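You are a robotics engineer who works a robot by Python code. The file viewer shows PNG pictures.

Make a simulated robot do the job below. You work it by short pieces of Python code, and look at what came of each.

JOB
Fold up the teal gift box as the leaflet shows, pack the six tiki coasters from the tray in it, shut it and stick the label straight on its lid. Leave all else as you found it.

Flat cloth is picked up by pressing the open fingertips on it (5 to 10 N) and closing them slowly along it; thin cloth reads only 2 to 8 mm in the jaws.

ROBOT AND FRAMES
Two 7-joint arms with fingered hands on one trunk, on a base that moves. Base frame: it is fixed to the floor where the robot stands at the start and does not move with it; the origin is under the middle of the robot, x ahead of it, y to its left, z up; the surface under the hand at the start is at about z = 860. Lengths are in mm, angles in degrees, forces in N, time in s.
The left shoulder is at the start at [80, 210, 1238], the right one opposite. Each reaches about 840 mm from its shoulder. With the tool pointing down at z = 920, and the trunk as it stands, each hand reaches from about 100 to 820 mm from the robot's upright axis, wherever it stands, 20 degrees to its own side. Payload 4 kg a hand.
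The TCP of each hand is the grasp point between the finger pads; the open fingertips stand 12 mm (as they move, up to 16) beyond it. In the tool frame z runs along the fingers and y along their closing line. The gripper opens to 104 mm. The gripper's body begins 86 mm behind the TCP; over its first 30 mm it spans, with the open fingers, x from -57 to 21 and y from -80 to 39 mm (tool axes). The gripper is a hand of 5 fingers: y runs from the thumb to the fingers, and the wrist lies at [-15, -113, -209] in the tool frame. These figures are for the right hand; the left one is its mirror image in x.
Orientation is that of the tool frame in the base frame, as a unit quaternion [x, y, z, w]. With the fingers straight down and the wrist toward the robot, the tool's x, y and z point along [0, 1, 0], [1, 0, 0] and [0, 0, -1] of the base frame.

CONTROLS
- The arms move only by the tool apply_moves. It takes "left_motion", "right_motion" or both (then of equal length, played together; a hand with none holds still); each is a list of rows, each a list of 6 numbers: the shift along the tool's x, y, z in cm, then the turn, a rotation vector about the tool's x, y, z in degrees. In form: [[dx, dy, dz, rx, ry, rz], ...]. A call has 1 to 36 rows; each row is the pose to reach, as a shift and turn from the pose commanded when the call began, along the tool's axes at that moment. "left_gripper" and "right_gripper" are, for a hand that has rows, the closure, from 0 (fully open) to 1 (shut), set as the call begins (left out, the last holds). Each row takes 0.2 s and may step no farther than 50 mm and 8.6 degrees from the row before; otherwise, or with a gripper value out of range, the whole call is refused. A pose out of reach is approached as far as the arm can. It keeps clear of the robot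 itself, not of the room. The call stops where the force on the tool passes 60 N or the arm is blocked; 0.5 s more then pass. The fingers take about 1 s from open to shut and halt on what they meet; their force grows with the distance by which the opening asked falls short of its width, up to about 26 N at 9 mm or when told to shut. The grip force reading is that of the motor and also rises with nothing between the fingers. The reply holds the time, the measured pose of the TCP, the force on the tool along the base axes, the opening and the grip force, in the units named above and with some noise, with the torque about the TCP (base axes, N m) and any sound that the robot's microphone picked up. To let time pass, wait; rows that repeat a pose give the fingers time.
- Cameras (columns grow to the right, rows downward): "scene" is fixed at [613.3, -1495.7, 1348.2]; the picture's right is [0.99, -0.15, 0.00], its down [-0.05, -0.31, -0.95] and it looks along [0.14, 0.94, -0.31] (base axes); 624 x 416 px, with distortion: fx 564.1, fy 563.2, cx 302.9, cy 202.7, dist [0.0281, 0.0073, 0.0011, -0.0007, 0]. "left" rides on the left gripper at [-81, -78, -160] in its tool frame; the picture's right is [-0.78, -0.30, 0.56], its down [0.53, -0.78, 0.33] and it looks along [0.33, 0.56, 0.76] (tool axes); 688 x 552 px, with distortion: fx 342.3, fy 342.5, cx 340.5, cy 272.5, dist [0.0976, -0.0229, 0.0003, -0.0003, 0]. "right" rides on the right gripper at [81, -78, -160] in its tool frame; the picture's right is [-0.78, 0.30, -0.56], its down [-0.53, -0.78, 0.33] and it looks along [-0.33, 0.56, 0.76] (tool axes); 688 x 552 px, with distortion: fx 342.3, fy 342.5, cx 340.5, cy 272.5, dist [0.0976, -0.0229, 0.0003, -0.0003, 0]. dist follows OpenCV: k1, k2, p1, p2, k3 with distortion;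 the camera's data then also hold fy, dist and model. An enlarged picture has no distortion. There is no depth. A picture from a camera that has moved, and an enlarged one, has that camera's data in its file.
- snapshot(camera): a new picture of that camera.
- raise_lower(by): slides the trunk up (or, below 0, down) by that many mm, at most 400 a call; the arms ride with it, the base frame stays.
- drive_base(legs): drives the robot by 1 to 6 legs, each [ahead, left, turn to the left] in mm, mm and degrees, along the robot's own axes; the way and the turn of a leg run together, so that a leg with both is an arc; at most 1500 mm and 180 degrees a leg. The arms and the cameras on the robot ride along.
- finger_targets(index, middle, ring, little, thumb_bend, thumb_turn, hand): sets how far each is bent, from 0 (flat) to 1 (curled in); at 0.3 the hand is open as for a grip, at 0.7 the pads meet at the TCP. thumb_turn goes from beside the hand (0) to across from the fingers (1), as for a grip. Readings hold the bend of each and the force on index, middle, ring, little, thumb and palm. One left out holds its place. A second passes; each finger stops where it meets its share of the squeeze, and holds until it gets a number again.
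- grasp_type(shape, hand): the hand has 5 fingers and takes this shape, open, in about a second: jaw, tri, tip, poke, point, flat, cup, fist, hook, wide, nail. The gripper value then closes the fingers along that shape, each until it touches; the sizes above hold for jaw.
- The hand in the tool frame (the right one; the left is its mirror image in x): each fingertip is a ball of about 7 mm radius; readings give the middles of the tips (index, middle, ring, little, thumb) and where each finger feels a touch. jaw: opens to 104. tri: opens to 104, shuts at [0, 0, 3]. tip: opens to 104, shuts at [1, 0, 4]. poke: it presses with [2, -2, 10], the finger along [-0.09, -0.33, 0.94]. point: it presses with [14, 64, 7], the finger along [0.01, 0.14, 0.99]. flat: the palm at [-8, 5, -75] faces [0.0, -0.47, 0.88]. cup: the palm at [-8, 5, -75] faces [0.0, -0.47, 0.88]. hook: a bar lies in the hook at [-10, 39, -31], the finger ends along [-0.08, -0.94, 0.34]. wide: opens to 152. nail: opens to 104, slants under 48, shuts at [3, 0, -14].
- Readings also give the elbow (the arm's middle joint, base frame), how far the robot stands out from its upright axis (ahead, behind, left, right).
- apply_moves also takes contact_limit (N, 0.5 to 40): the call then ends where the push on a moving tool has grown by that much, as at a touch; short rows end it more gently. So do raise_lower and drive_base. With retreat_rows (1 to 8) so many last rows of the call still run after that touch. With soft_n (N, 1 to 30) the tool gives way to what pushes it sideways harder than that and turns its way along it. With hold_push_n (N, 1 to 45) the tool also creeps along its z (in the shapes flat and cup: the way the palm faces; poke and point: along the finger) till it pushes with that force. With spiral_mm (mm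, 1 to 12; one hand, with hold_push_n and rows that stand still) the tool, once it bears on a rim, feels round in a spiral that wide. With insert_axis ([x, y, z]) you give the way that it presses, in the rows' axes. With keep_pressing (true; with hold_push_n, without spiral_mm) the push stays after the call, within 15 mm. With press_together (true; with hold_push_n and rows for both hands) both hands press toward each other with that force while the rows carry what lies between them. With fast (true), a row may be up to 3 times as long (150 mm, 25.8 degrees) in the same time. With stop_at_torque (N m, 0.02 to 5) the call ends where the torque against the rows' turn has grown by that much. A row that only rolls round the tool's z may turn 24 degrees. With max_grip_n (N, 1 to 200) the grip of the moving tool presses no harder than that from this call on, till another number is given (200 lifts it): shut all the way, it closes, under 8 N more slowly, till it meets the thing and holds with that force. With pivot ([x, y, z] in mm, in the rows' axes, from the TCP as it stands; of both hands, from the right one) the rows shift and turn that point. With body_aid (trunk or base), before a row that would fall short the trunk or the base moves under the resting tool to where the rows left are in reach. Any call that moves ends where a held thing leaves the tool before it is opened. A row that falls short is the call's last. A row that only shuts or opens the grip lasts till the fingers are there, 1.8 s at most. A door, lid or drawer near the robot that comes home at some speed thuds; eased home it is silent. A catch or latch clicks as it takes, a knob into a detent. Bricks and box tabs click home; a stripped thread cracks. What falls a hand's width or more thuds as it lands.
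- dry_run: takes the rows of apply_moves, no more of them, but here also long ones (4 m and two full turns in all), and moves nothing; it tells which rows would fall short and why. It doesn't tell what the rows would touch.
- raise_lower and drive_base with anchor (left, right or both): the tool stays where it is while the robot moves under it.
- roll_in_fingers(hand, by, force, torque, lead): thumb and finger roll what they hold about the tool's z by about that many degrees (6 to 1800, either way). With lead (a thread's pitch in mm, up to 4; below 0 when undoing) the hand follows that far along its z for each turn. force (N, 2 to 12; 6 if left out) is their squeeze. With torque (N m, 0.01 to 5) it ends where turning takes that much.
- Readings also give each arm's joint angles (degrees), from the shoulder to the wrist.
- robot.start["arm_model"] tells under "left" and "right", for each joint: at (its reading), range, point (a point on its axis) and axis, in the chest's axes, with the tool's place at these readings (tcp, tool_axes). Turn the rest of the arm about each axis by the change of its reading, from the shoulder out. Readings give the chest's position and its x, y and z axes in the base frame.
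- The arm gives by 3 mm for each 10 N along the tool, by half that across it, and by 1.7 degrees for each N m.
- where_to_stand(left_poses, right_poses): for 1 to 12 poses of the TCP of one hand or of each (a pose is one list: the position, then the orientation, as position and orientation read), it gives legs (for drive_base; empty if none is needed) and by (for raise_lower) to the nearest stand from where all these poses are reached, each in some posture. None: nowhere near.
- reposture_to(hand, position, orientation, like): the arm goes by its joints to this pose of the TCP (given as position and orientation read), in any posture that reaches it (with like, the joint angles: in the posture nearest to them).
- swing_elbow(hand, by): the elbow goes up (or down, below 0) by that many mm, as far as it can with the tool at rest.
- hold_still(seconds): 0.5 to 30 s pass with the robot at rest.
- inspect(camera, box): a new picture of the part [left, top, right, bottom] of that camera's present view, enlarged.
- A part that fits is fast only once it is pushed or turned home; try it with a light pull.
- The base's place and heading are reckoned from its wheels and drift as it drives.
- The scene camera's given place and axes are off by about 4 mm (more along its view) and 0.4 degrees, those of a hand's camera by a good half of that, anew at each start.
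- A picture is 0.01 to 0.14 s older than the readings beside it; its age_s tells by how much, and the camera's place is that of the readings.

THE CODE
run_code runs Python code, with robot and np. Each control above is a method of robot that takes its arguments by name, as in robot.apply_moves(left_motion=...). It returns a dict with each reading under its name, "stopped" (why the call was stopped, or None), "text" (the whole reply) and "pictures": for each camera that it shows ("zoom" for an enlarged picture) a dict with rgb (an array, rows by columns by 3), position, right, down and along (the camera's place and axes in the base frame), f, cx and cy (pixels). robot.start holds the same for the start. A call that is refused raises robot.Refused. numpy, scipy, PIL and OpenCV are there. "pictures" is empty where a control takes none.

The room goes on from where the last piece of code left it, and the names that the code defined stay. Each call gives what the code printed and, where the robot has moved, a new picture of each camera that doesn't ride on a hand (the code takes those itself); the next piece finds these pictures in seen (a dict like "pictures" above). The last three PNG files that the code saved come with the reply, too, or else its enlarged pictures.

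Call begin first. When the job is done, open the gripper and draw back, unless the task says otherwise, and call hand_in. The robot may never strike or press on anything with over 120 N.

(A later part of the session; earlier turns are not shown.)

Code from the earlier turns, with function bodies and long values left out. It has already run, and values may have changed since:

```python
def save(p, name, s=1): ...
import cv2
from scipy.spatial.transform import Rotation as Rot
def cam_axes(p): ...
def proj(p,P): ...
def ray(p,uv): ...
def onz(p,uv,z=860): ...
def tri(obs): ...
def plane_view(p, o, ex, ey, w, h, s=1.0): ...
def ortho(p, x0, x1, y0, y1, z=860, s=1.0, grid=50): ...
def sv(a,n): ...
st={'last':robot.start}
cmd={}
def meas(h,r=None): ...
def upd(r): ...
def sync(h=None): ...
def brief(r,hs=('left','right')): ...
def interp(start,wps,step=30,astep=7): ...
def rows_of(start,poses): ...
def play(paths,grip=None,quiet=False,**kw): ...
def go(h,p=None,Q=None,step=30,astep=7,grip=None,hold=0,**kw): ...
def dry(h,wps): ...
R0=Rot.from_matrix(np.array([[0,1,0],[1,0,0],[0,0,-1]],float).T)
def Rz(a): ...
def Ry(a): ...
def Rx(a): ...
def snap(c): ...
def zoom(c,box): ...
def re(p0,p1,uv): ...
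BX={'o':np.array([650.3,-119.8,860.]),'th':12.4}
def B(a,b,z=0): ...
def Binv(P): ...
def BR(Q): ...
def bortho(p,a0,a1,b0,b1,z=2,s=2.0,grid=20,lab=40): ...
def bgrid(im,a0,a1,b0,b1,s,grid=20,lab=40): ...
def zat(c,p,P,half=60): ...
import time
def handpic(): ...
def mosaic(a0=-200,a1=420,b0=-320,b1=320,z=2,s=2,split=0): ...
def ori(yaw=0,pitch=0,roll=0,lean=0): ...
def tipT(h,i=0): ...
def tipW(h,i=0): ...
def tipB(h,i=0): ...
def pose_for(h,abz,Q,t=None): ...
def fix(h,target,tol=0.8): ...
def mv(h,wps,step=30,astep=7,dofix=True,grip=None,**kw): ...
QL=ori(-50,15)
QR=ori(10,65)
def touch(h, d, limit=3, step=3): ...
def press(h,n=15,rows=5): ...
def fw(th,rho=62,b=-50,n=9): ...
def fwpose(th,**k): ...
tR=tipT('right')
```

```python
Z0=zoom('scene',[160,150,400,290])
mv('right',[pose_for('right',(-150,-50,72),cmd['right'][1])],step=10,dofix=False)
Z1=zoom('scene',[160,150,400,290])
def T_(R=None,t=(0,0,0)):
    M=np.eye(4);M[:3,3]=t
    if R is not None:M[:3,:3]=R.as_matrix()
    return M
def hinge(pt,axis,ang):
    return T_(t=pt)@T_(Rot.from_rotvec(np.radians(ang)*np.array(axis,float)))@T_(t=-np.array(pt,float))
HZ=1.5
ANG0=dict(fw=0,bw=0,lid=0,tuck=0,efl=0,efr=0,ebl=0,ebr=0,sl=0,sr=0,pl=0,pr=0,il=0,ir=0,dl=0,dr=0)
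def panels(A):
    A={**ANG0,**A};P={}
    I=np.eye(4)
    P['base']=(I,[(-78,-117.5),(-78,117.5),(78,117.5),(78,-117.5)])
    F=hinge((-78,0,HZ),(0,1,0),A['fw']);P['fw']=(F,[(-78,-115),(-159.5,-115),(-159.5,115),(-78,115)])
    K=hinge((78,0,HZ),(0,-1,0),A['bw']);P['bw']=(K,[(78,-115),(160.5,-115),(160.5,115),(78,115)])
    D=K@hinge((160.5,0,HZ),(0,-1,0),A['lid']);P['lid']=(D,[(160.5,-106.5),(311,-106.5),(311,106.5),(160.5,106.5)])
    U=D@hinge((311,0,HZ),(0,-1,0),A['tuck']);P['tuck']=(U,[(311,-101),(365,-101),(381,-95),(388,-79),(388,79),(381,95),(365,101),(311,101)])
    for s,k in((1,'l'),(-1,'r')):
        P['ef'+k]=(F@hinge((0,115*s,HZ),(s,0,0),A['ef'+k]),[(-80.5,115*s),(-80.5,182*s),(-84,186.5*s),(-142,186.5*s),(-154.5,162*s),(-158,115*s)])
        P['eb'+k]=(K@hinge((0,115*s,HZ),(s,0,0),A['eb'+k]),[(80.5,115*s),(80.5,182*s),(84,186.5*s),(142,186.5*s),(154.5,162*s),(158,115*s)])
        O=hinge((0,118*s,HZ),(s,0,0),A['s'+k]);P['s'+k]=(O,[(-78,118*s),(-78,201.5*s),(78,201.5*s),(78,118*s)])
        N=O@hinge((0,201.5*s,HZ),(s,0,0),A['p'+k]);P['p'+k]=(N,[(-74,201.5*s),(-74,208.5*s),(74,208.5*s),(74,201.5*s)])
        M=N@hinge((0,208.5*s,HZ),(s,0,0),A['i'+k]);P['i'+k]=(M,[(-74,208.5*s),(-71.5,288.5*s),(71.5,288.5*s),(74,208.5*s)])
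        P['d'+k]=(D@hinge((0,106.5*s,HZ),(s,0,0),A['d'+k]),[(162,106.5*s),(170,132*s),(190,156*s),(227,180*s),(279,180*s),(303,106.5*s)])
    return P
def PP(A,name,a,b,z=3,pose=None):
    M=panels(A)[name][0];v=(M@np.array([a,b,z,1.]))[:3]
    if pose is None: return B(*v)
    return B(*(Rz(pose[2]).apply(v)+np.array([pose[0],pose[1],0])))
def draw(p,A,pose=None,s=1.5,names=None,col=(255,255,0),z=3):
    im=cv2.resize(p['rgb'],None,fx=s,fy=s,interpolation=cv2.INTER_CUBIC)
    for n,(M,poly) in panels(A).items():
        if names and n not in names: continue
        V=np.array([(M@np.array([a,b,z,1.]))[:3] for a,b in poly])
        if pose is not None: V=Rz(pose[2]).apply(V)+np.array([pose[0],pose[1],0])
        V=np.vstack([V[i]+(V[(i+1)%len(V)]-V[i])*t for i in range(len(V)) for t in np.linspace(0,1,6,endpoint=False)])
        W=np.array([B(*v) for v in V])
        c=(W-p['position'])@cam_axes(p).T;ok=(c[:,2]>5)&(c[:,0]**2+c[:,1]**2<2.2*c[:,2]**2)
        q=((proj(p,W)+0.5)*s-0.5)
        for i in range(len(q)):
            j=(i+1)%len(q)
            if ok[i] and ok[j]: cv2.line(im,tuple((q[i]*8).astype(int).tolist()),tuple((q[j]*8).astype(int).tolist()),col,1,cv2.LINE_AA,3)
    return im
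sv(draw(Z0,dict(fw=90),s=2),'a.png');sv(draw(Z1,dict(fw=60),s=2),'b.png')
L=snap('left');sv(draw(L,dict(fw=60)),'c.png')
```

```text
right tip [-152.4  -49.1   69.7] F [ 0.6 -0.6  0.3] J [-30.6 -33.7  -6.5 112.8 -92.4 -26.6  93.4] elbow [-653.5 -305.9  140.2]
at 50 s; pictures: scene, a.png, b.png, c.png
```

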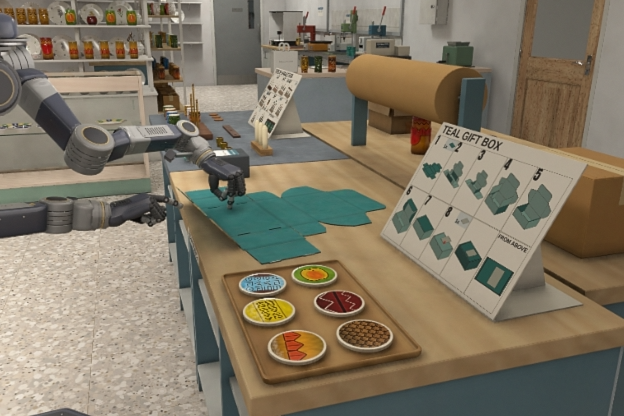

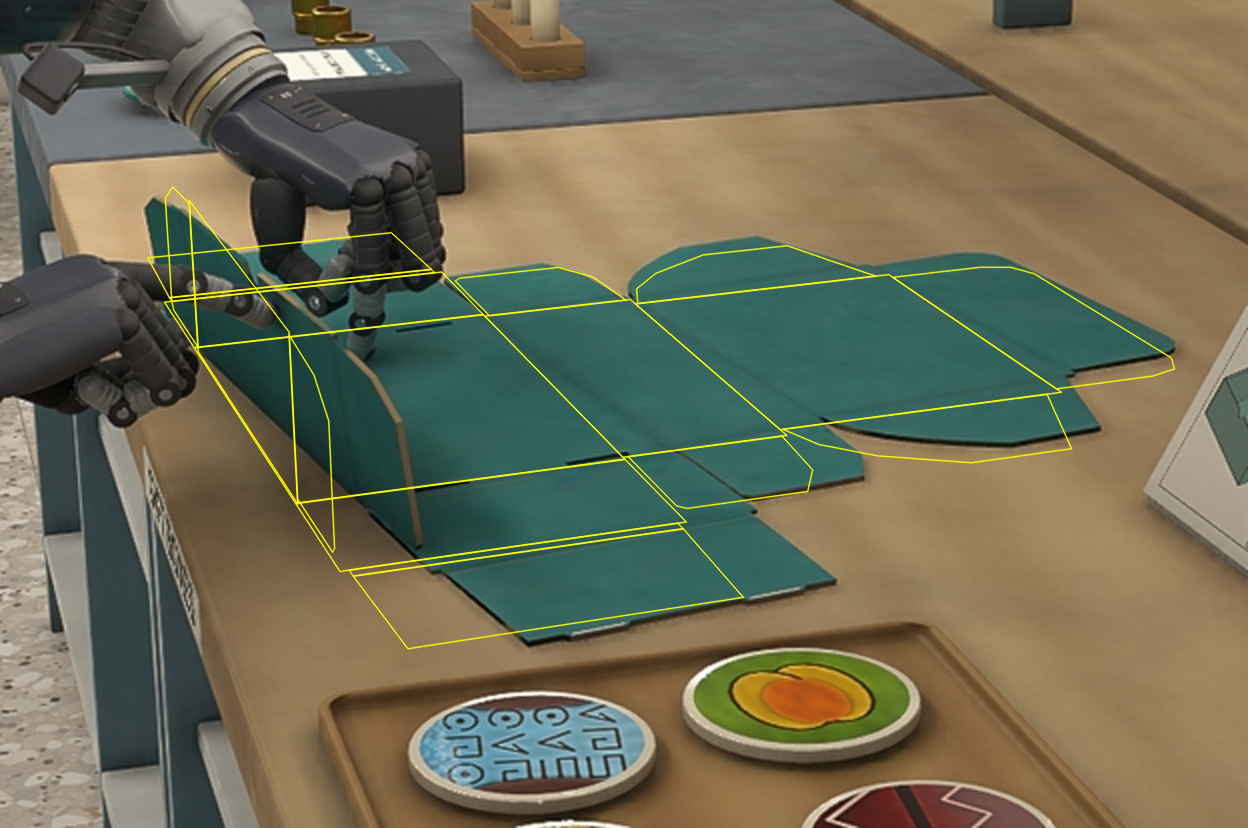

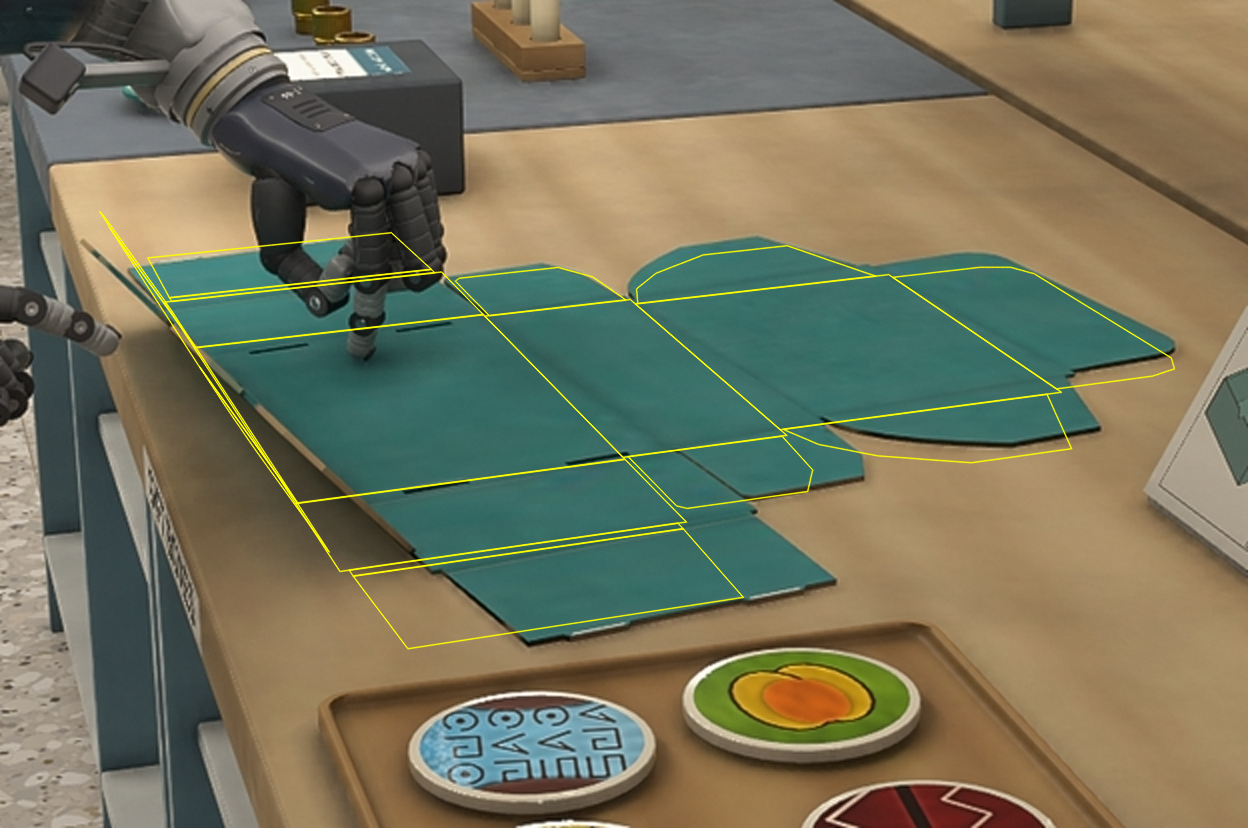

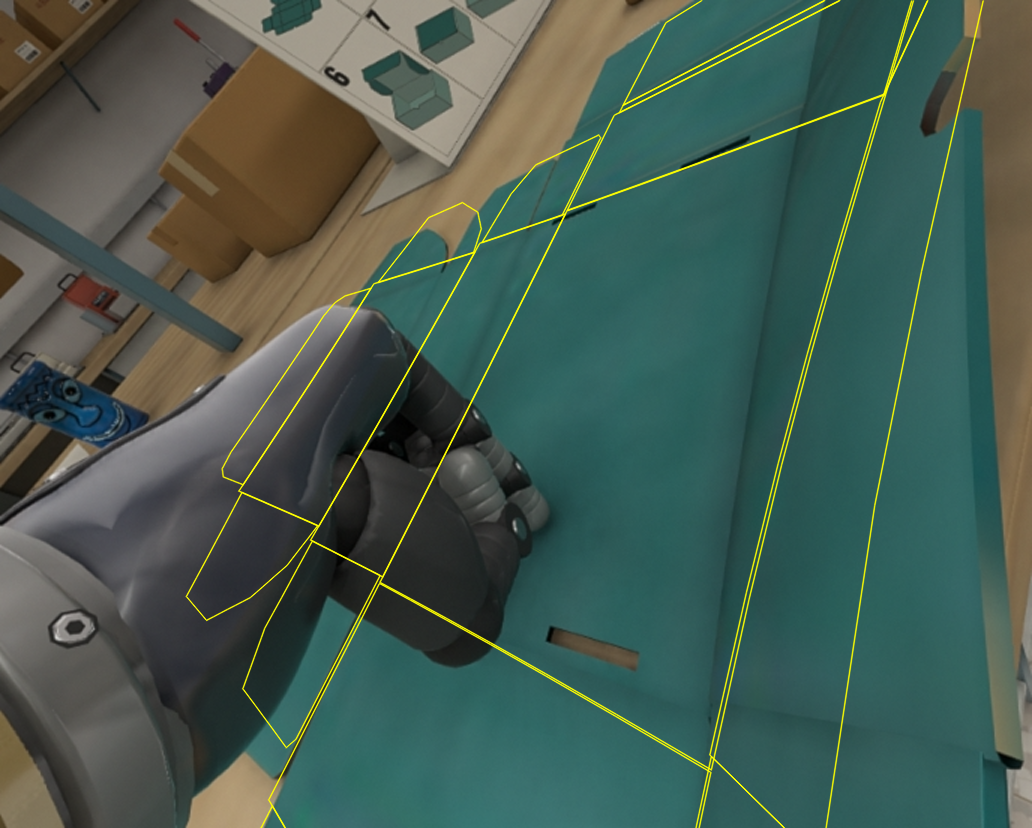

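```python
from scipy.optimize import least_squares
def fit(obs,A,free=(),pose0=(0,0,0),fitpose=True):
    # obs: (pic,scale,panel,a,b,z,(u,v))
    def unpack(x):
        AA=dict(A);AA.update({k:x[3+i] for i,k in enumerate(free)});return (x[:3] if fitpose else np.array(pose0,float)),AA
    def f(x):
        po,AA=unpack(x);res=[]
        for p,s,n,a,b,z,uv in obs:
            W=PP(AA,n,a,b,z,po);d=np.linalg.norm(W-p['position'])
            res+=list((proj(p,W)[0]-((np.array(uv)+0.5)/s-0.5))*d/p['f'])
        return np.array(res)
    s_=least_squares(f,np.r_[pose0,[A.get(k,0) for k in free]].astype(float))
    po,AA=unpack(s_.x);print('pose',po,{k:round(float(AA[k]),1) for k in free},'res mm',s_.fun);return po,AA
ob=[(Z0,2,'ir',-71.5,-288.5,3,(529,639)),(Z0,2,'ir',71.5,-288.5,3,(836,579)),(Z0,2,'ebr',142,-186.5,3,(863,476)),(Z0,2,'dr',279,-180,3,(1099,426)),(Z0,2,'il',-71.5,288.5,3,(128,268)),(Z0,2,'dl',279,180,3,(760,236))]
po,A=fit(ob+[(Z0,2,'efr',-142,-186.5,3,(403,418)),(Z0,2,'efl',-142,186.5,0,(146,207))],dict(fw=90),['fw'])
po,A=fit(ob+[(Z1,2,'efl',-154.5,162,1.5,(82,241)),(L,1.5,'fw',-159.5,115,3,(997,758))],dict(fw=50),['fw'])
sv(draw(L,A,po),'c.png')
r=upd(robot.hold_still(seconds=5));L=snap('left');sv(draw(L,A,po),'b.png')
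```

```text
pose [14.3 -4.   6. ] {'fw': 85.8} res mm [-2.4  0.9  0.2 -0.6  0.4 -1.5  2.9 -1.8 -2.3 -0.8  1.  -0.4  0.2  1.1  0.1  0.1]
pose [14.8 -2.6  5.9] {'fw': 47.8} res mm [-2.7  0.3 -0.2 -1.1  0.2 -1.9  2.7 -2.1 -1.6 -1.4  1.4 -0.7 -3.3  0.4 -0.9 -1.2]
at 55 s; pictures: scene, c.png, b.png
```

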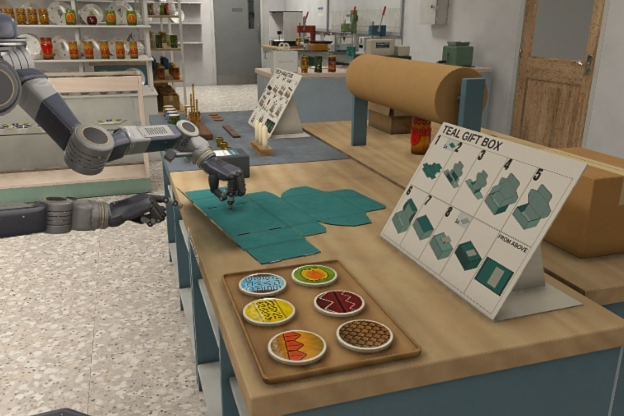

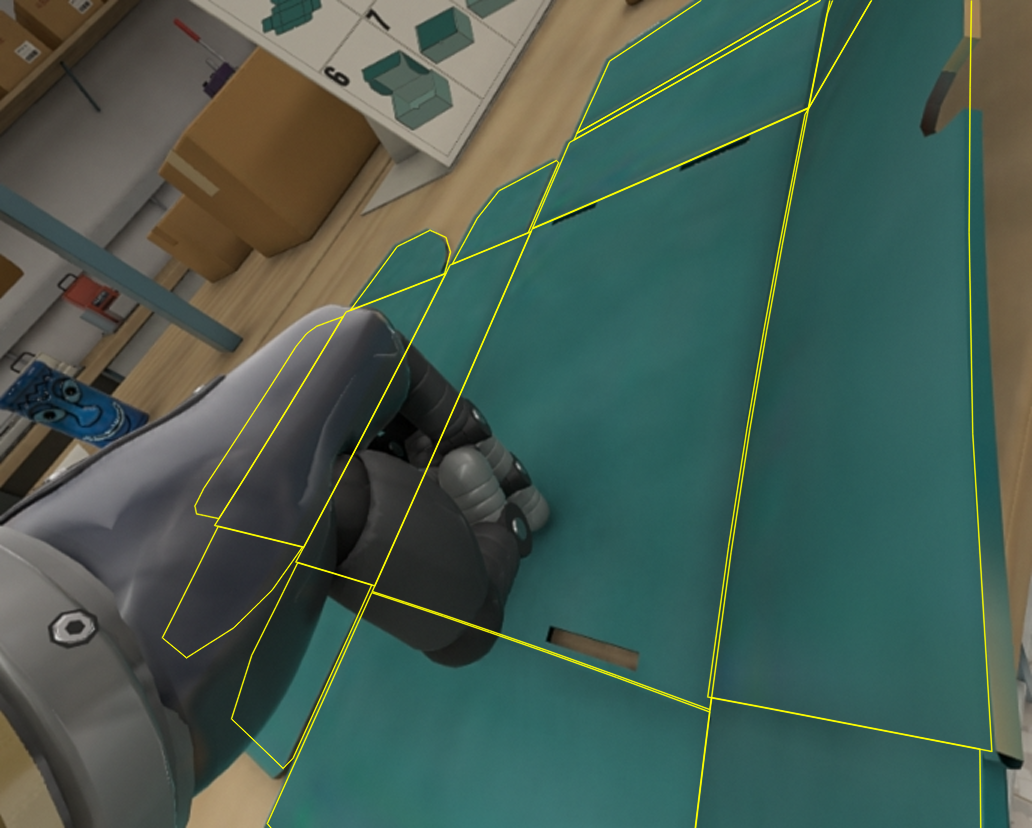

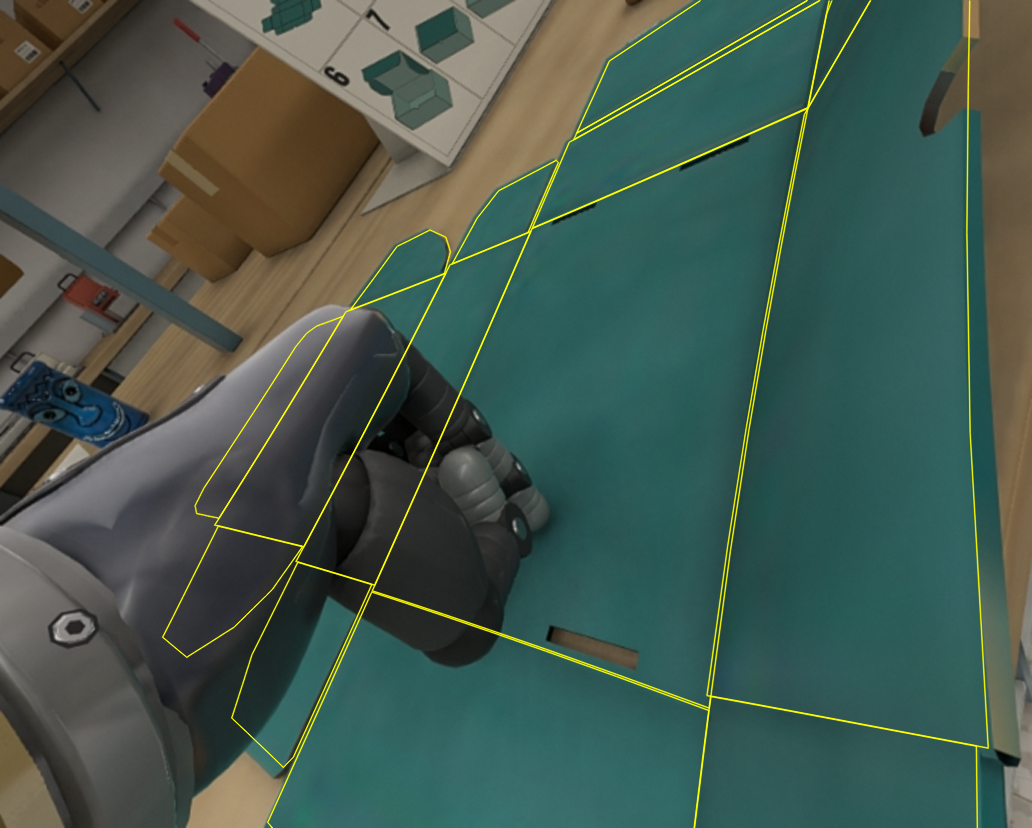

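```python
def setpose(po):
    o=B(po[0],po[1],0);BX['o']=o;BX['th']=BX['th']+po[2];print('BX',BX)
sync()
mv('left',[(cmd['left'][0]+[0,0,60],cmd['left'][1])],dofix=False)
setpose(po)
r=upd(robot.grasp_type(shape='jaw',hand='left'))
mv('left',[(B(-20,150,200),ori(-20,0))],grip=0)
mv('right',[pose_for('right',(-150,-100,150),ori(10,30)),(B(-50,-180,200),ori(10,0))])
L=snap('left');R=snap('right')
from scipy import ndimage as ndi
def masks(p):
    hsv=cv2.cvtColor(cv2.GaussianBlur(p['rgb'],(3,3),0),cv2.COLOR_RGB2HSV).astype(int)
    H,Sa,V=hsv[...,0],hsv[...,1],hsv[...,2]
    teal=(H>72)&(H<98)&(Sa>70)&(V>18)
    wood=(H>8)&(H<26)&(Sa>55)&(V>50)
    return teal,wood
def autofit(pics,A,free=(),pose0=(0,0,0),names=None,fitpose=True,its=3):
    data=[]
    for p in pics:
        teal,wood=masks(p)
        teal=ndi.binary_opening(ndi.binary_closing(teal,iterations=2),iterations=1)
        sd=ndi.distance_transform_edt(~teal)-ndi.distance_transform_edt(teal);sd=sd-0.5*np.sign(sd)
        other=ndi.binary_opening(~teal&~wood,iterations=3)
        other=ndi.binary_dilation(other,iterations=5)
        data.append((p,sd,other))
    def unpack(x):
        AA=dict(A);AA.update({k:x[3+i] for i,k in enumerate(free)});return (x[:3] if fitpose else np.array(pose0,float)),AA
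    def pts(po,AA,p):
        out=[];polys=[];nm=[]
        for n,(M,poly) in panels(AA).items():
            nrm=Rz(BX['th']+po[2]).apply(M[:3,2]);c0=PP0(M,poly[0],1.5,po)
            z=3 if (p['position']-c0)@nrm>0 else 0
            V=np.array([(M@np.array([a,b,z,1.]))[:3] for a,b in poly])
            V=np.vstack([V[i]+(V[(i+1)%len(V)]-V[i])*t for i in range(len(V)) for t in np.linspace(0,1,max(2,int(np.hypot(*np.subtract(poly[i],poly[(i+1)%len(V)]))/8)),endpoint=False)])
            W=BX['o']+Rz(BX['th']).apply(Rz(po[2]).apply(V)+np.array([po[0],po[1],0]))
            out.append(W);nm+=[n]*len(W)
        return out,nm
    x=np.r_[pose0,[A.get(k,0) for k in free]].astype(float)
    for it in range(its):
        po,AA=unpack(x);sel=[]
        for p,sd,other in data:
            Ws,nm=pts(po,AA,p);m=np.zeros(sd.shape,np.uint8)
            W=np.vstack(Ws);c=(W-p['position'])@cam_axes(p).T;vis=(c[:,2]>5)&(c[:,0]**2+c[:,1]**2<2.0*c[:,2]**2)
            k=0
            for w in Ws:
                v=vis[k:k+len(w)];k+=len(w)
                if v.sum()>2: cv2.fillPoly(m,[np.round(proj(p,w[v])).astype(np.int32)],1)
            m=ndi.binary_closing(m,iterations=4,border_value=1);inn=ndi.distance_transform_edt(m)
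            q=np.round(proj(p,W)).astype(int);ok=vis&(q[:,0]>8)&(q[:,0]<sd.shape[1]-8)&(q[:,1]>8)&(q[:,1]<sd.shape[0]-8)
            qq=np.where(ok[:,None],q,0);ok&=(inn[qq[:,1],qq[:,0]]<2)&~other[qq[:,1],qq[:,0]]&(np.abs(sd[qq[:,1],qq[:,0]])<(25 if it==0 else 8))
            if names: ok&=np.isin(nm,names)
            sel.append(ok)
        def f(x):
            po,AA=unpack(x);res=[]
            for (p,sd,other),ok in zip(data,sel):
                W=np.vstack(pts(po,AA,p)[0])[ok];q=proj(p,W)
                res.append(ndi.map_coordinates(sd,[q[:,1],q[:,0]],order=1,mode='nearest')*np.linalg.norm(W-p['position'],axis=1)/p['f'])
            return np.concatenate(res)
        s_=least_squares(f,x,loss='cauchy',f_scale=1.5,diff_step=None,x_scale=1.0,jac=lambda x:np.stack([(f(x+0.2*e)-f(x-0.2*e))/0.4 for e in np.eye(len(x))],1),max_nfev=25);x=s_.x
    po,AA=unpack(x);print('pose',po,{k:round(float(AA[k]),1) for k in free},'n',[int(s.sum()) for s in sel],'med',np.round(np.median(np.abs(s_.fun)),2));return po,AA
def PP0(M,ab,z,po): return B(*(Rz(po[2]).apply((M@np.array([ab[0],ab[1],z,1.]))[:3])+np.array([po[0],po[1],0])))
t0=time.time()
po,A=autofit([L,R],A,['fw']);print(time.time()-t0)
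sv(draw(L,A,po),'a.png');sv(draw(R,A,po),'b.png')
```

```text
left tip [-0.7 70.  60.3] F [-1.2 -0.3  0.2] J [-44.   58.5  82.7  81.1  -6.2 -86.8 -85.7] elbow [-330.9   18.4  218.5]
BX {'o': array([ 665.4, -119.2,  860. ]), 'th': np.float64(18.32733628592526)}
left tip [ 30.6 125.3 196.2] F [-1.  -0.1  0.5] J [-47.5  73.3  67.2  96.  -44.  -90.3 -49.6] elbow [-332.6   24.6  285.2]
right tip [   9.3 -154.6  201. ] F [ 0.  -0.5 -0.3] J [  10.3   47.6   -8.8   95.5 -162.5  105.5  172.9] elbow [-327.4 -212.5  161.4]
pose [0.2 4.5 0.1] {'fw': 49.2} n [152, 160] med 1.48
6.552190780639648
at 67 s; pictures: scene, a.png, b.png
```

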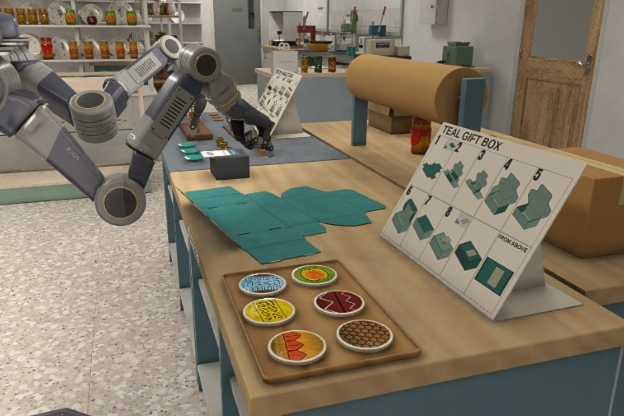

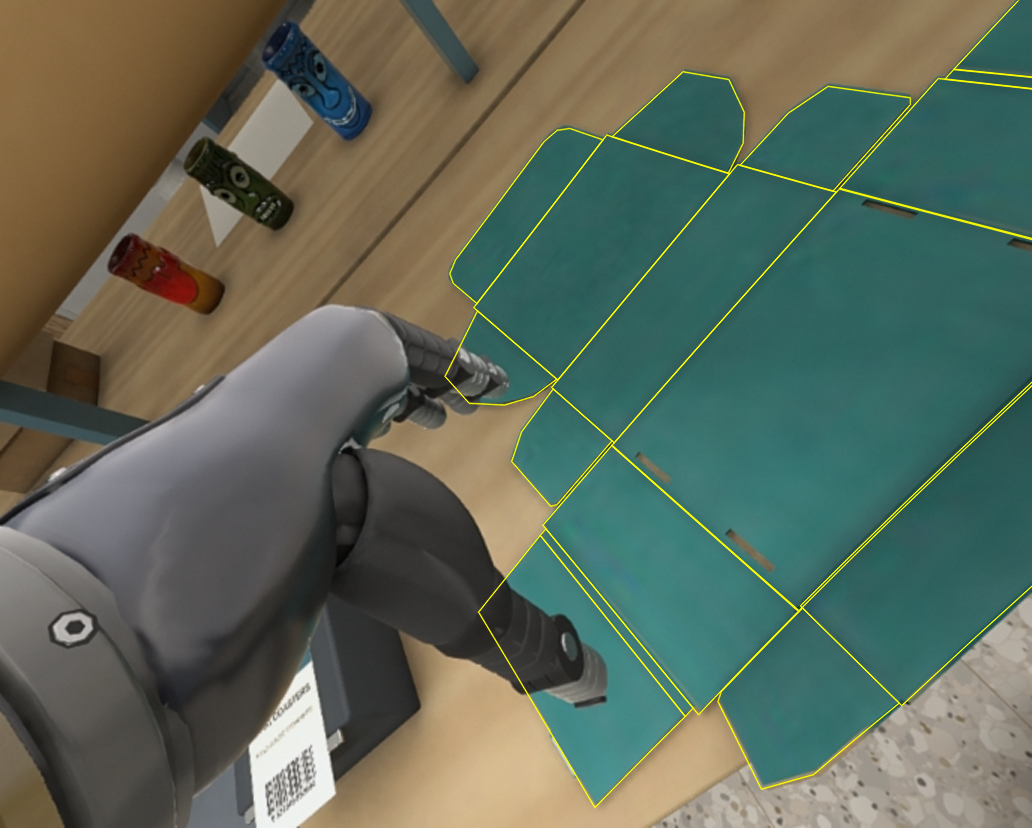

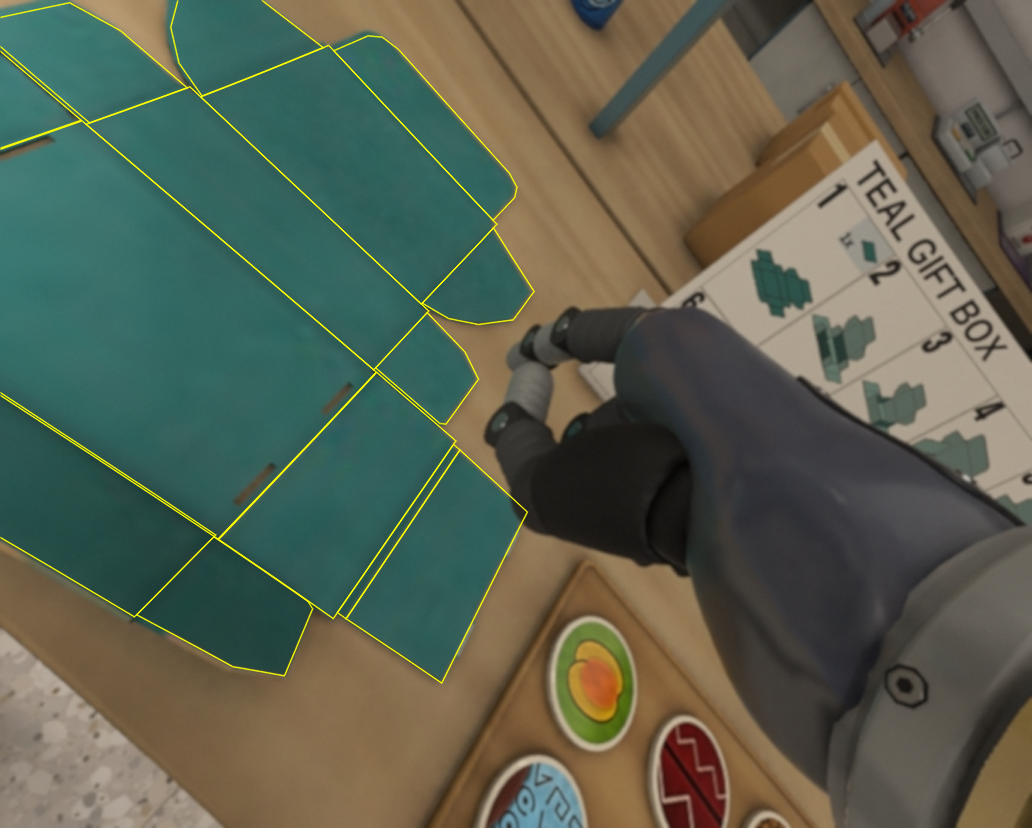

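```python
setpose(po)
AM=robot.start['arm_model']
def chest():
    r=st['last'];M=np.eye(4);M[:3,:3]=np.array(r['chest axes']).T;M[:3,3]=r['chest position'];return M
def FK(h,q,C=None):
    m=AM[h];M=chest() if C is None else C;pts=[];axs=[]
    for i in range(7):
        pts.append((M@np.r_[m['point'][i],1])[:3]);axs.append(M[:3,:3]@np.array(m['axis'][i]))
        ax=np.array(m['axis'][i]);M=M@hinge(m['point'][i],ax/np.linalg.norm(ax),q[i]-m['at'][i])
    return (M@np.r_[m['tcp'],1])[:3],Rot.from_matrix(M[:3,:3]@np.array(m['tool_axes']).T),np.array(pts),np.array(axs)
def IK(h,pose,q0,C=None,its=60,cen=0.05):
    rg=np.array(AM[h]['range']);q=np.array(q0,float);mid=rg.mean(1);hw=(rg[:,1]-rg[:,0])/2
    for _ in range(its):
        p,Q,pts,axs=FK(h,q,C);e=np.r_[(pose[0]-p)/200,(pose[1]*Q.inv()).as_rotvec()]
        J=np.vstack([np.cross(axs,p-pts).T/200,axs.T]);Ji=J.T@np.linalg.inv(J@J.T+1e-3*np.eye(6))
        dq=Ji@e+(np.eye(7)-Ji@J)@(-cen*4*((q-mid)/hw)**3)
        q=np.clip(q+np.degrees(dq)*min(1,0.4/max(1e-9,np.abs(dq).max())),rg[:,0],rg[:,1])
    p,Q,pts,_=FK(h,q,C);return q,np.linalg.norm(pose[0]-p),np.degrees((pose[1]*Q.inv()).magnitude()),pts
NOM={'left':[-30,60,50,90,-30,-80,-30],'right':[20,55,35,85,20,-80,-30]}
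for h in('left','right'):
    print(FK(h,st['last'][h+'_joint angles'])[0],meas(h)[0])
tgt=(B(-60,-230,260),ori(20,15))
mv('right',[tgt],dofix=False)
q,e1,e2,_=IK('right',tgt,NOM['right']);print(q,e1,e2)
def repost(h,tgt,like):
    r=upd(robot.reposture_to(hand=h,position=list(map(float,tgt[0])),orientation=list(map(float,tgt[1].as_quat())),like=list(map(float,like))));sync(h);brief(r,[h]);print(r[h+'_joint angles'],Binv(r[h+'_elbow']))
try: repost('right',tgt,q)
except robot.Refused as e: print(e)
```

```text
BX {'o': array([ 664.1, -114.8,  860. ]), 'th': np.float64(18.412460543840794)}
[ 596.4   15.8 1062.2] [ 599.3   16.7 1060.1]
[ 672.2 -306.5 1063.1] [ 675.  -305.7 1060.2]
right tip [  -8.1 -193.5  280. ] F [ 0.3  1.2 -0.1] J [  18.2   49.5   -0.1  100.5 -146.   104.3  158.9] elbow [-330.6 -244.7  169.3]
[ 47.7  57.3 -39.5  99.9  56.7 -85.3  -4.3] 0.031142894472200346 0.002936468251675287
R p [ 679.6 -352.1 1120.4] cmd-p [0. 0. 0.] dR 0.0 F [-0.4 -0.6 -0.2] w 0.0 ff [0.  0.1 0.  0.1 0.  0. ]
[63.1, 75.7, -64.8, 100.3, 74.1, -65.1, 5.7] [-442.5 -432.2  297.3]
at 76 s; pictures: scene
```

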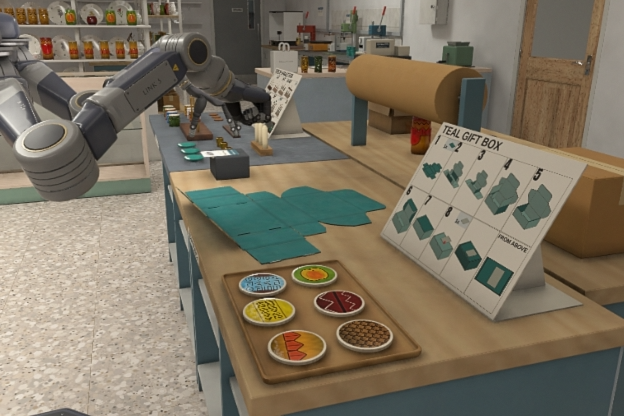

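```python
QL=ori(-75,0)
print(dry('left',[(B(30,0,120),QL),(B(30,0,15),QL)]))
mv('left',[(B(30,0,130),QL),(B(30,0,30),QL)])
r=touch('left',[0,0,-25],3)
r=press('left',25)
print([tipB('left',i) for i in range(5)])
def fwpose(th,**k): return pose_for('right',fw(th,**k),ori(0,np.interp(th,[45,135],[55,25])),tR)
tR=tipT('right')
mv('right',[pose_for('right',(-190,-80,150),ori(0,45)),pose_for('right',(-175,-25,40),ori(0,55))])
save(zoom('scene',[110,130,350,290]),'a.png',1.5)
```

```text
every row is in reach
left fingertips at the last pose, as now bent (base frame): [[718.0, -156.0, 871.0], [734.0, -149.0, 870.0], [747.0, -141.0, 874.0], [760.0, -130.0, 893.0], [659.0, -58.0, 872.0]]
left tip [ 39.3 -55.7  26. ] F [ 0.8 -0.1  0.1] J [-31.9  66.5  69.8  43.7 -22.8 -79.7 -83.1] elbow [-286.2   80.7  254.6]
L p [ 695.6 -106.6  875.6] cmd-p [0. 0. 0.] dR 0.0 F [ 0.  -0.4  0. ] w 97.7 ff [0.  0.  0.  0.  0.1 0.1]
STOPPED: stopped in row 8 (left hand): the force on the tool changed by as much as was asked; the commanded pose now lies on the row's line, as far along as the tool got
  >> left joints allow a turn about the tool's z of: [20.0, -130.0] | stopped in row 8 (left hand): the force on the tool changed by as much as was asked; the commanded pose now lies on the row's line, as far along as the tool got
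left touch tip [ 41.1 -57.8  11.4]
L p [ 696.2 -105.8  872.4] cmd-p [0. 0. 0.] dR 0.0 F [-4.8  1.9 24.5] w 95.9 ff [ 0.  18.4  0.   0.   6.5  0. ]
  >> left joints allow a turn about the tool's z of: [20.0, -130.0]
tip [ 42.1 -57.3   9.8]
[array([ 42.1, -57.3,   9.8]), array([ 58.2, -55.6,  11.5]), array([ 74.8, -52.3,  14.6]), array([ 89.7, -45.4,  33.1]), array([17.4, 57.2,  8.9])]
right tip [-175.4  -24.7   40.6] F [0.5 0.5 0.2] J [ -3.7 -31.3 -21.7  92.2  28.2  35.6 -35.5] elbow [-703.2 -157.9  134.1]
at 92 s; pictures: scene, a.png
```

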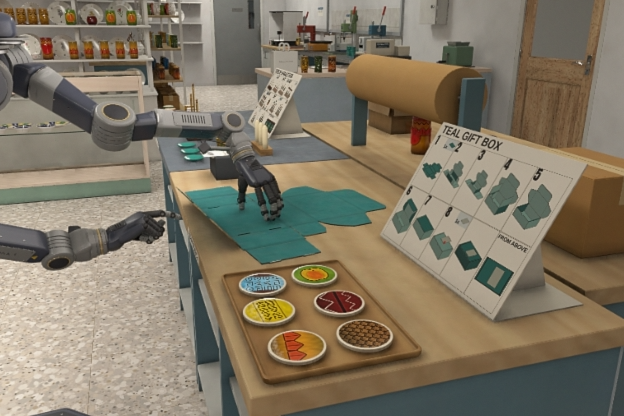

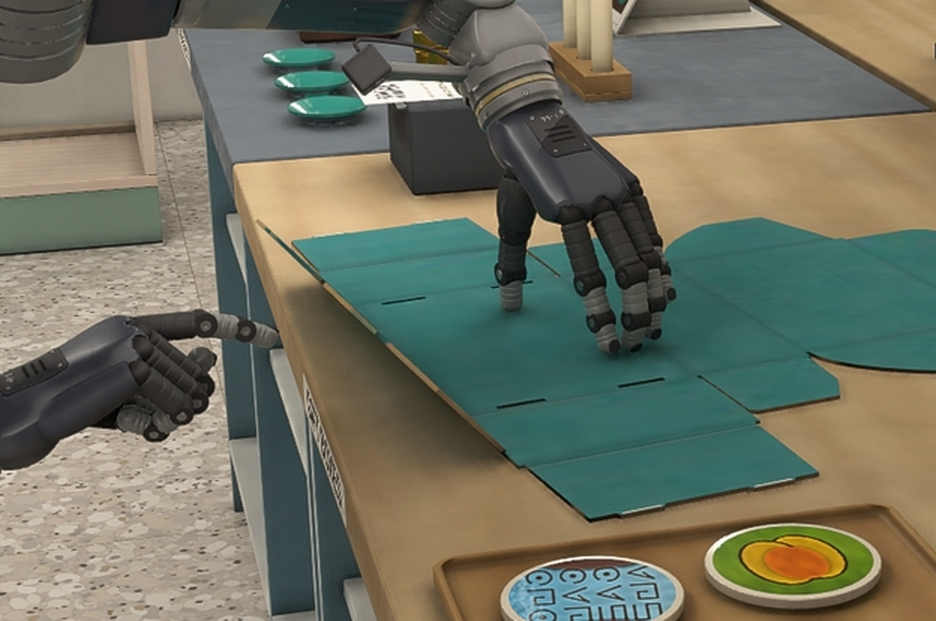

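```python
for seg in ([45],[50,55,60],[66,72,78,84,90],[95,100,105,110],[115,120,125],[130,135]):
    r=play({'right':interp(cmd['right'],[fwpose(t,b=-25) for t in seg],step=10)},quiet=True)
    print(seg[-1],tipB('right'),r['right_finger forces'],r['right_ft_force'],'L',r['left_finger forces'],r['right_joint angles'])
    if r['stopped']: break
Z0=zoom('scene',[160,150,400,290])
sv(draw(Z0,dict(fw=135),s=2),'a.png')
r=play({'right':interp(cmd['right'],[fwpose(t,b=-25) for t in (125,115,105,95,85,75)],step=10)},quiet=True)
Z1=zoom('scene',[160,150,400,290])
sv(draw(Z1,dict(fw=90),s=2),'b.png')
L=snap('left');sv(draw(L,dict(fw=90)),'c.png')
```

```text
45 [-126.3  -24.6   41.2] [0.0, 0.0, 0.0, 0.1, 0.0, 0.0] [-0.3, -0.5, -0.6] L [0.0, 17.5, 0.0, 0.0, 7.1, 0.0] [1.4, -23.3, -24.8, 88.4, 31.1, 31.4, -37.6]
60 [-117.1  -27.5   47.1] [1.7, 0.1, 0.0, 0.0, 0.1, 0.0] [-1.1, -0.7, -2.2] L [0.0, 17.5, 0.0, 0.0, 6.9, 0.1] [10.9, -25.5, -30.0, 95.6, 36.6, 19.5, -46.8]
90 [-86.4 -27.8  65.4] [3.5, 0.0, 0.0, 0.1, 0.1, 0.0] [-3.6, -1.4, -1.7] L [0.1, 16.5, 0.0, 0.0, 7.6, 0.0] [18.6, -21.4, -38.1, 104.4, 116.6, 16.3, -127.8]
110 [-64.7 -27.1  67.1] [2.6, 0.0, 0.0, 0.1, 0.0, 0.0] [-1.8, -0.8, -0.2] L [0.1, 17.3, 0.1, 0.1, 6.5, 0.0] [10.6, -11.8, -35.5, 105.9, 139.5, 31.3, -143.9]
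125 [-50.4 -29.1  60.5] [3.7, 0.0, 0.0, 0.1, 0.1, 0.0] [-2.8, -2.6, 2.0] L [0.1, 16.9, 0.0, 0.0, 7.0, 0.1] [9.5, -5.3, -36.0, 105.0, 148.0, 40.0, -148.3]
135 [-40.8 -26.2  54.1] [4.3, 0.1, 0.0, 0.0, 0.1, 0.0] [-3.1, -2.4, 2.5] L [0.0, 14.6, 0.0, 0.0, 9.2, 0.0] [9.1, -1.3, -36.4, 103.8, 152.2, 45.2, -149.9]
at 106 s; pictures: scene, a.png, b.png, c.png
```

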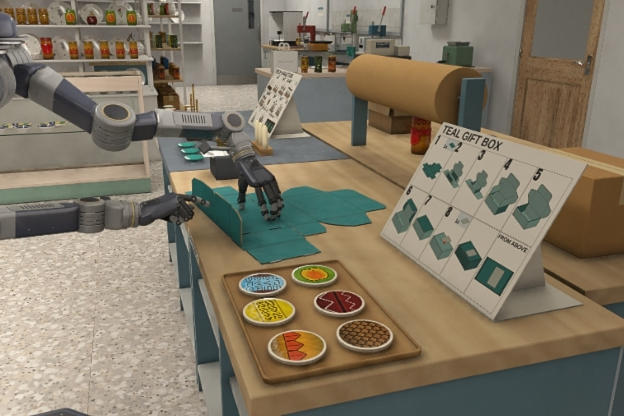

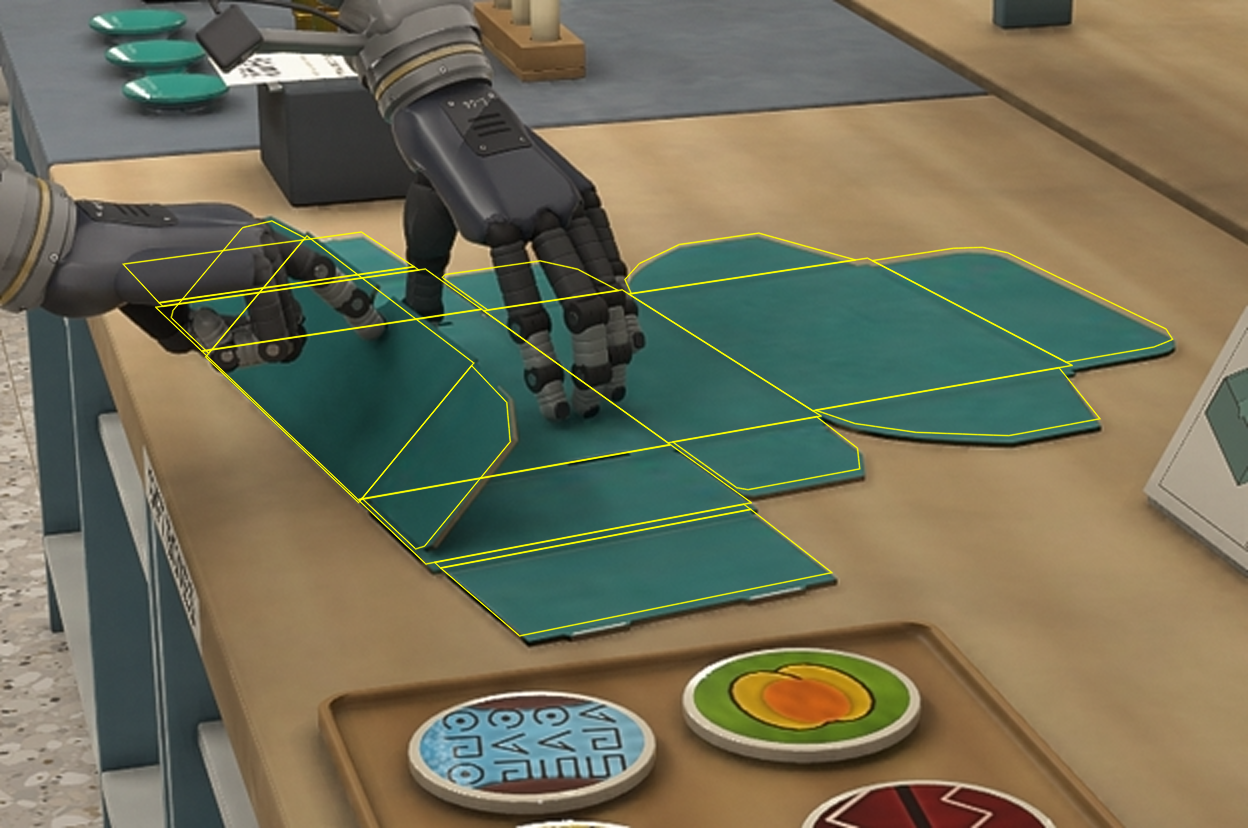

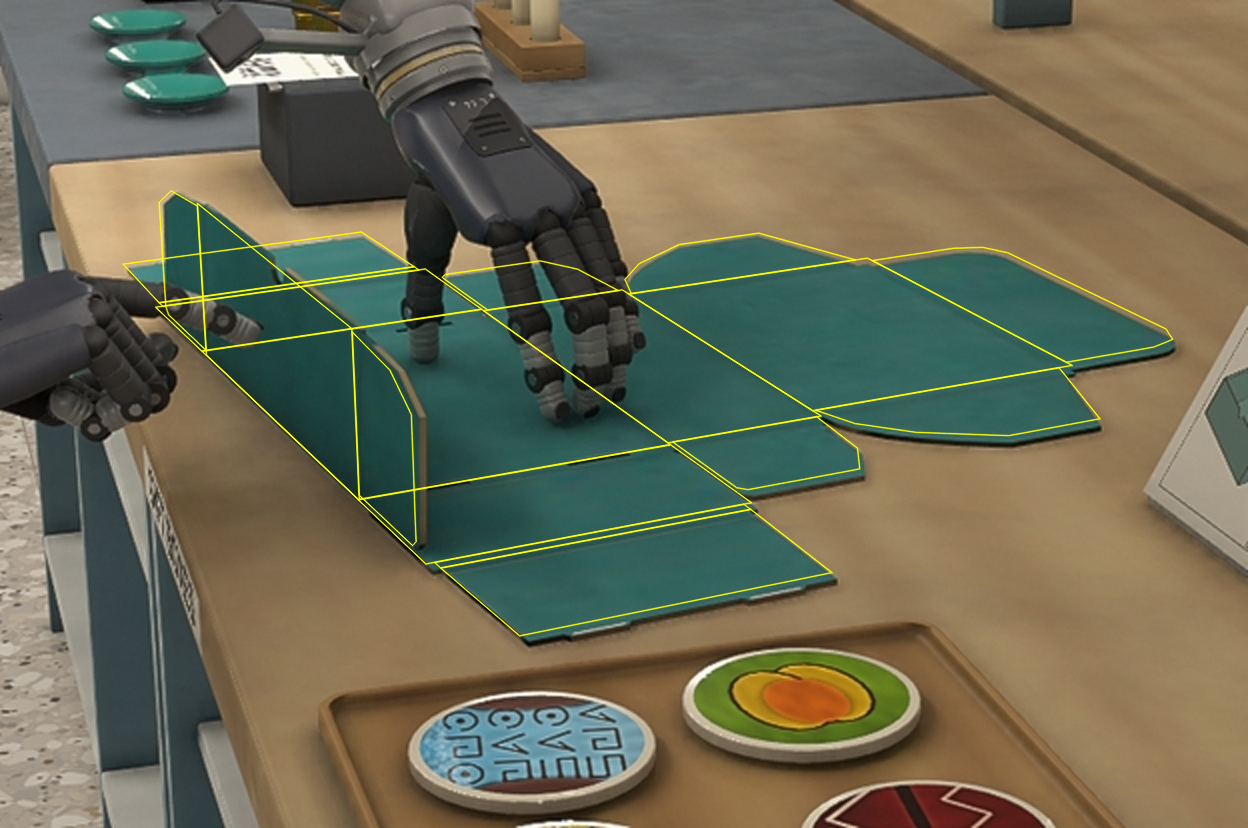

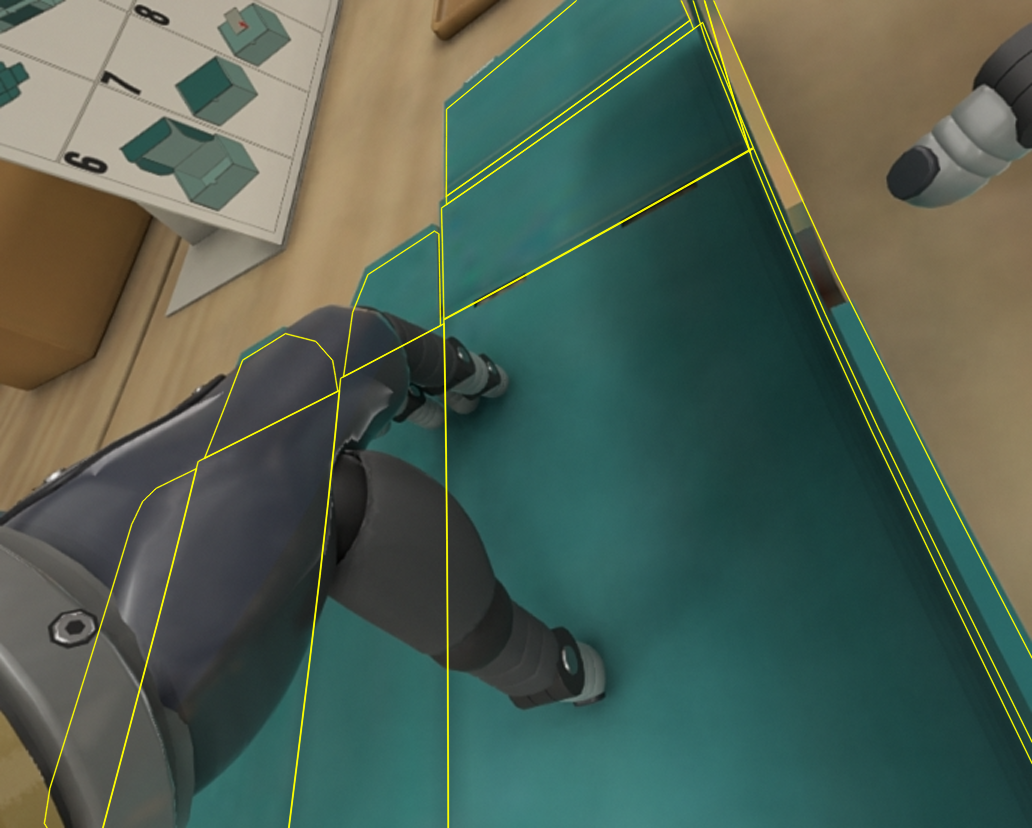

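```python
mv('right',[pose_for('right',(-150,-60,90),ori(0,40)),(B(-150,-260,230),ori(10,20))],dofix=False)
tgt=cmd['right'];q,e1,e2,_=IK('right',tgt,NOM['right']);print(q,e1,e2)
try: repost('right',tgt,q)
except robot.Refused as e: print(e)
def slide(h,o,th,n=12):
    sync(h);p,Q=cmd[h];rel=Binv(p);dR=Rz(th-BX['th'])
    p1=np.array([o[0],o[1],860.])+Rz(th).apply(rel)
    ax=Q.inv().apply([0,0,-1])
    pa=[cmd[h]]*2+interp(cmd[h],[(p1,dR*Q)],step=5,astep=1.2);pa+=[pa[-1]]*2
    r=play({h:pa},hold_push_n=n,insert_axis=list(map(float,ax)),keep_pressing=True)
    BX['o']=np.array([o[0],o[1],860.]);BX['th']=th
slide('left',(606.4,-93.8),9.0)
A=dict(fw=91)
Z1=zoom('scene',[140,150,400,290]);sv(draw(Z1,A,s=2),'b.png')
L=snap('left');sv(draw(L,A),'c.png')
```

```text
R p [ 550.5 -324.3  992.2] cmd-p [0. 0. 0.] dR 0.0 F [ 0.6 -0.2  0. ] w 0.0 ff [0.1 0.1 0.  0.  0.1 0.1]
  >> right hand out of reach, approached as far as the arm can: row 8 (row 8: joint 2, 5 at its end (1 is at the shoulder); short by 25.0 mm and 2.0 degrees) | right joints allow a turn about the tool's z of: [150.0, 0.0]
right tip [-120.9 -144.9  164.4] F [ 0.5 -0.4  0. ] J [ -94.7  -66.3   56.1  132.8  164.3   48.3 -102.7] elbow [-552.7 -436.7  269.6]
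[-16.7 -15.6  20.4 132.2  18.2 -50.6 -11.8] 0.01688901175225306 0.0019404412472588662
R p [ 551.7 -325.1  992. ] cmd-p [0. 0. 0.] dR 0.0 F [-0.1  0.1  0.3] w 0.0 ff [0.  0.1 0.1 0.1 0.1 0.1]
[-39.6, -20.7, 38.6, 132.7, 15.2, -47.5, -1.1] [-639.4 -213.3  102.5]
L p [640.3 -91.2 873.1] cmd-p [0. 0. 0.] dR 0.0 F [ 4.3 -1.3 12.6] w 92.4 ff [0.  7.6 0.1 0.1 4.6 0. ]
  >> left joints allow a turn about the tool's z of: [40.0, -170.0]
at 119 s; pictures: scene, b.png, c.png
```

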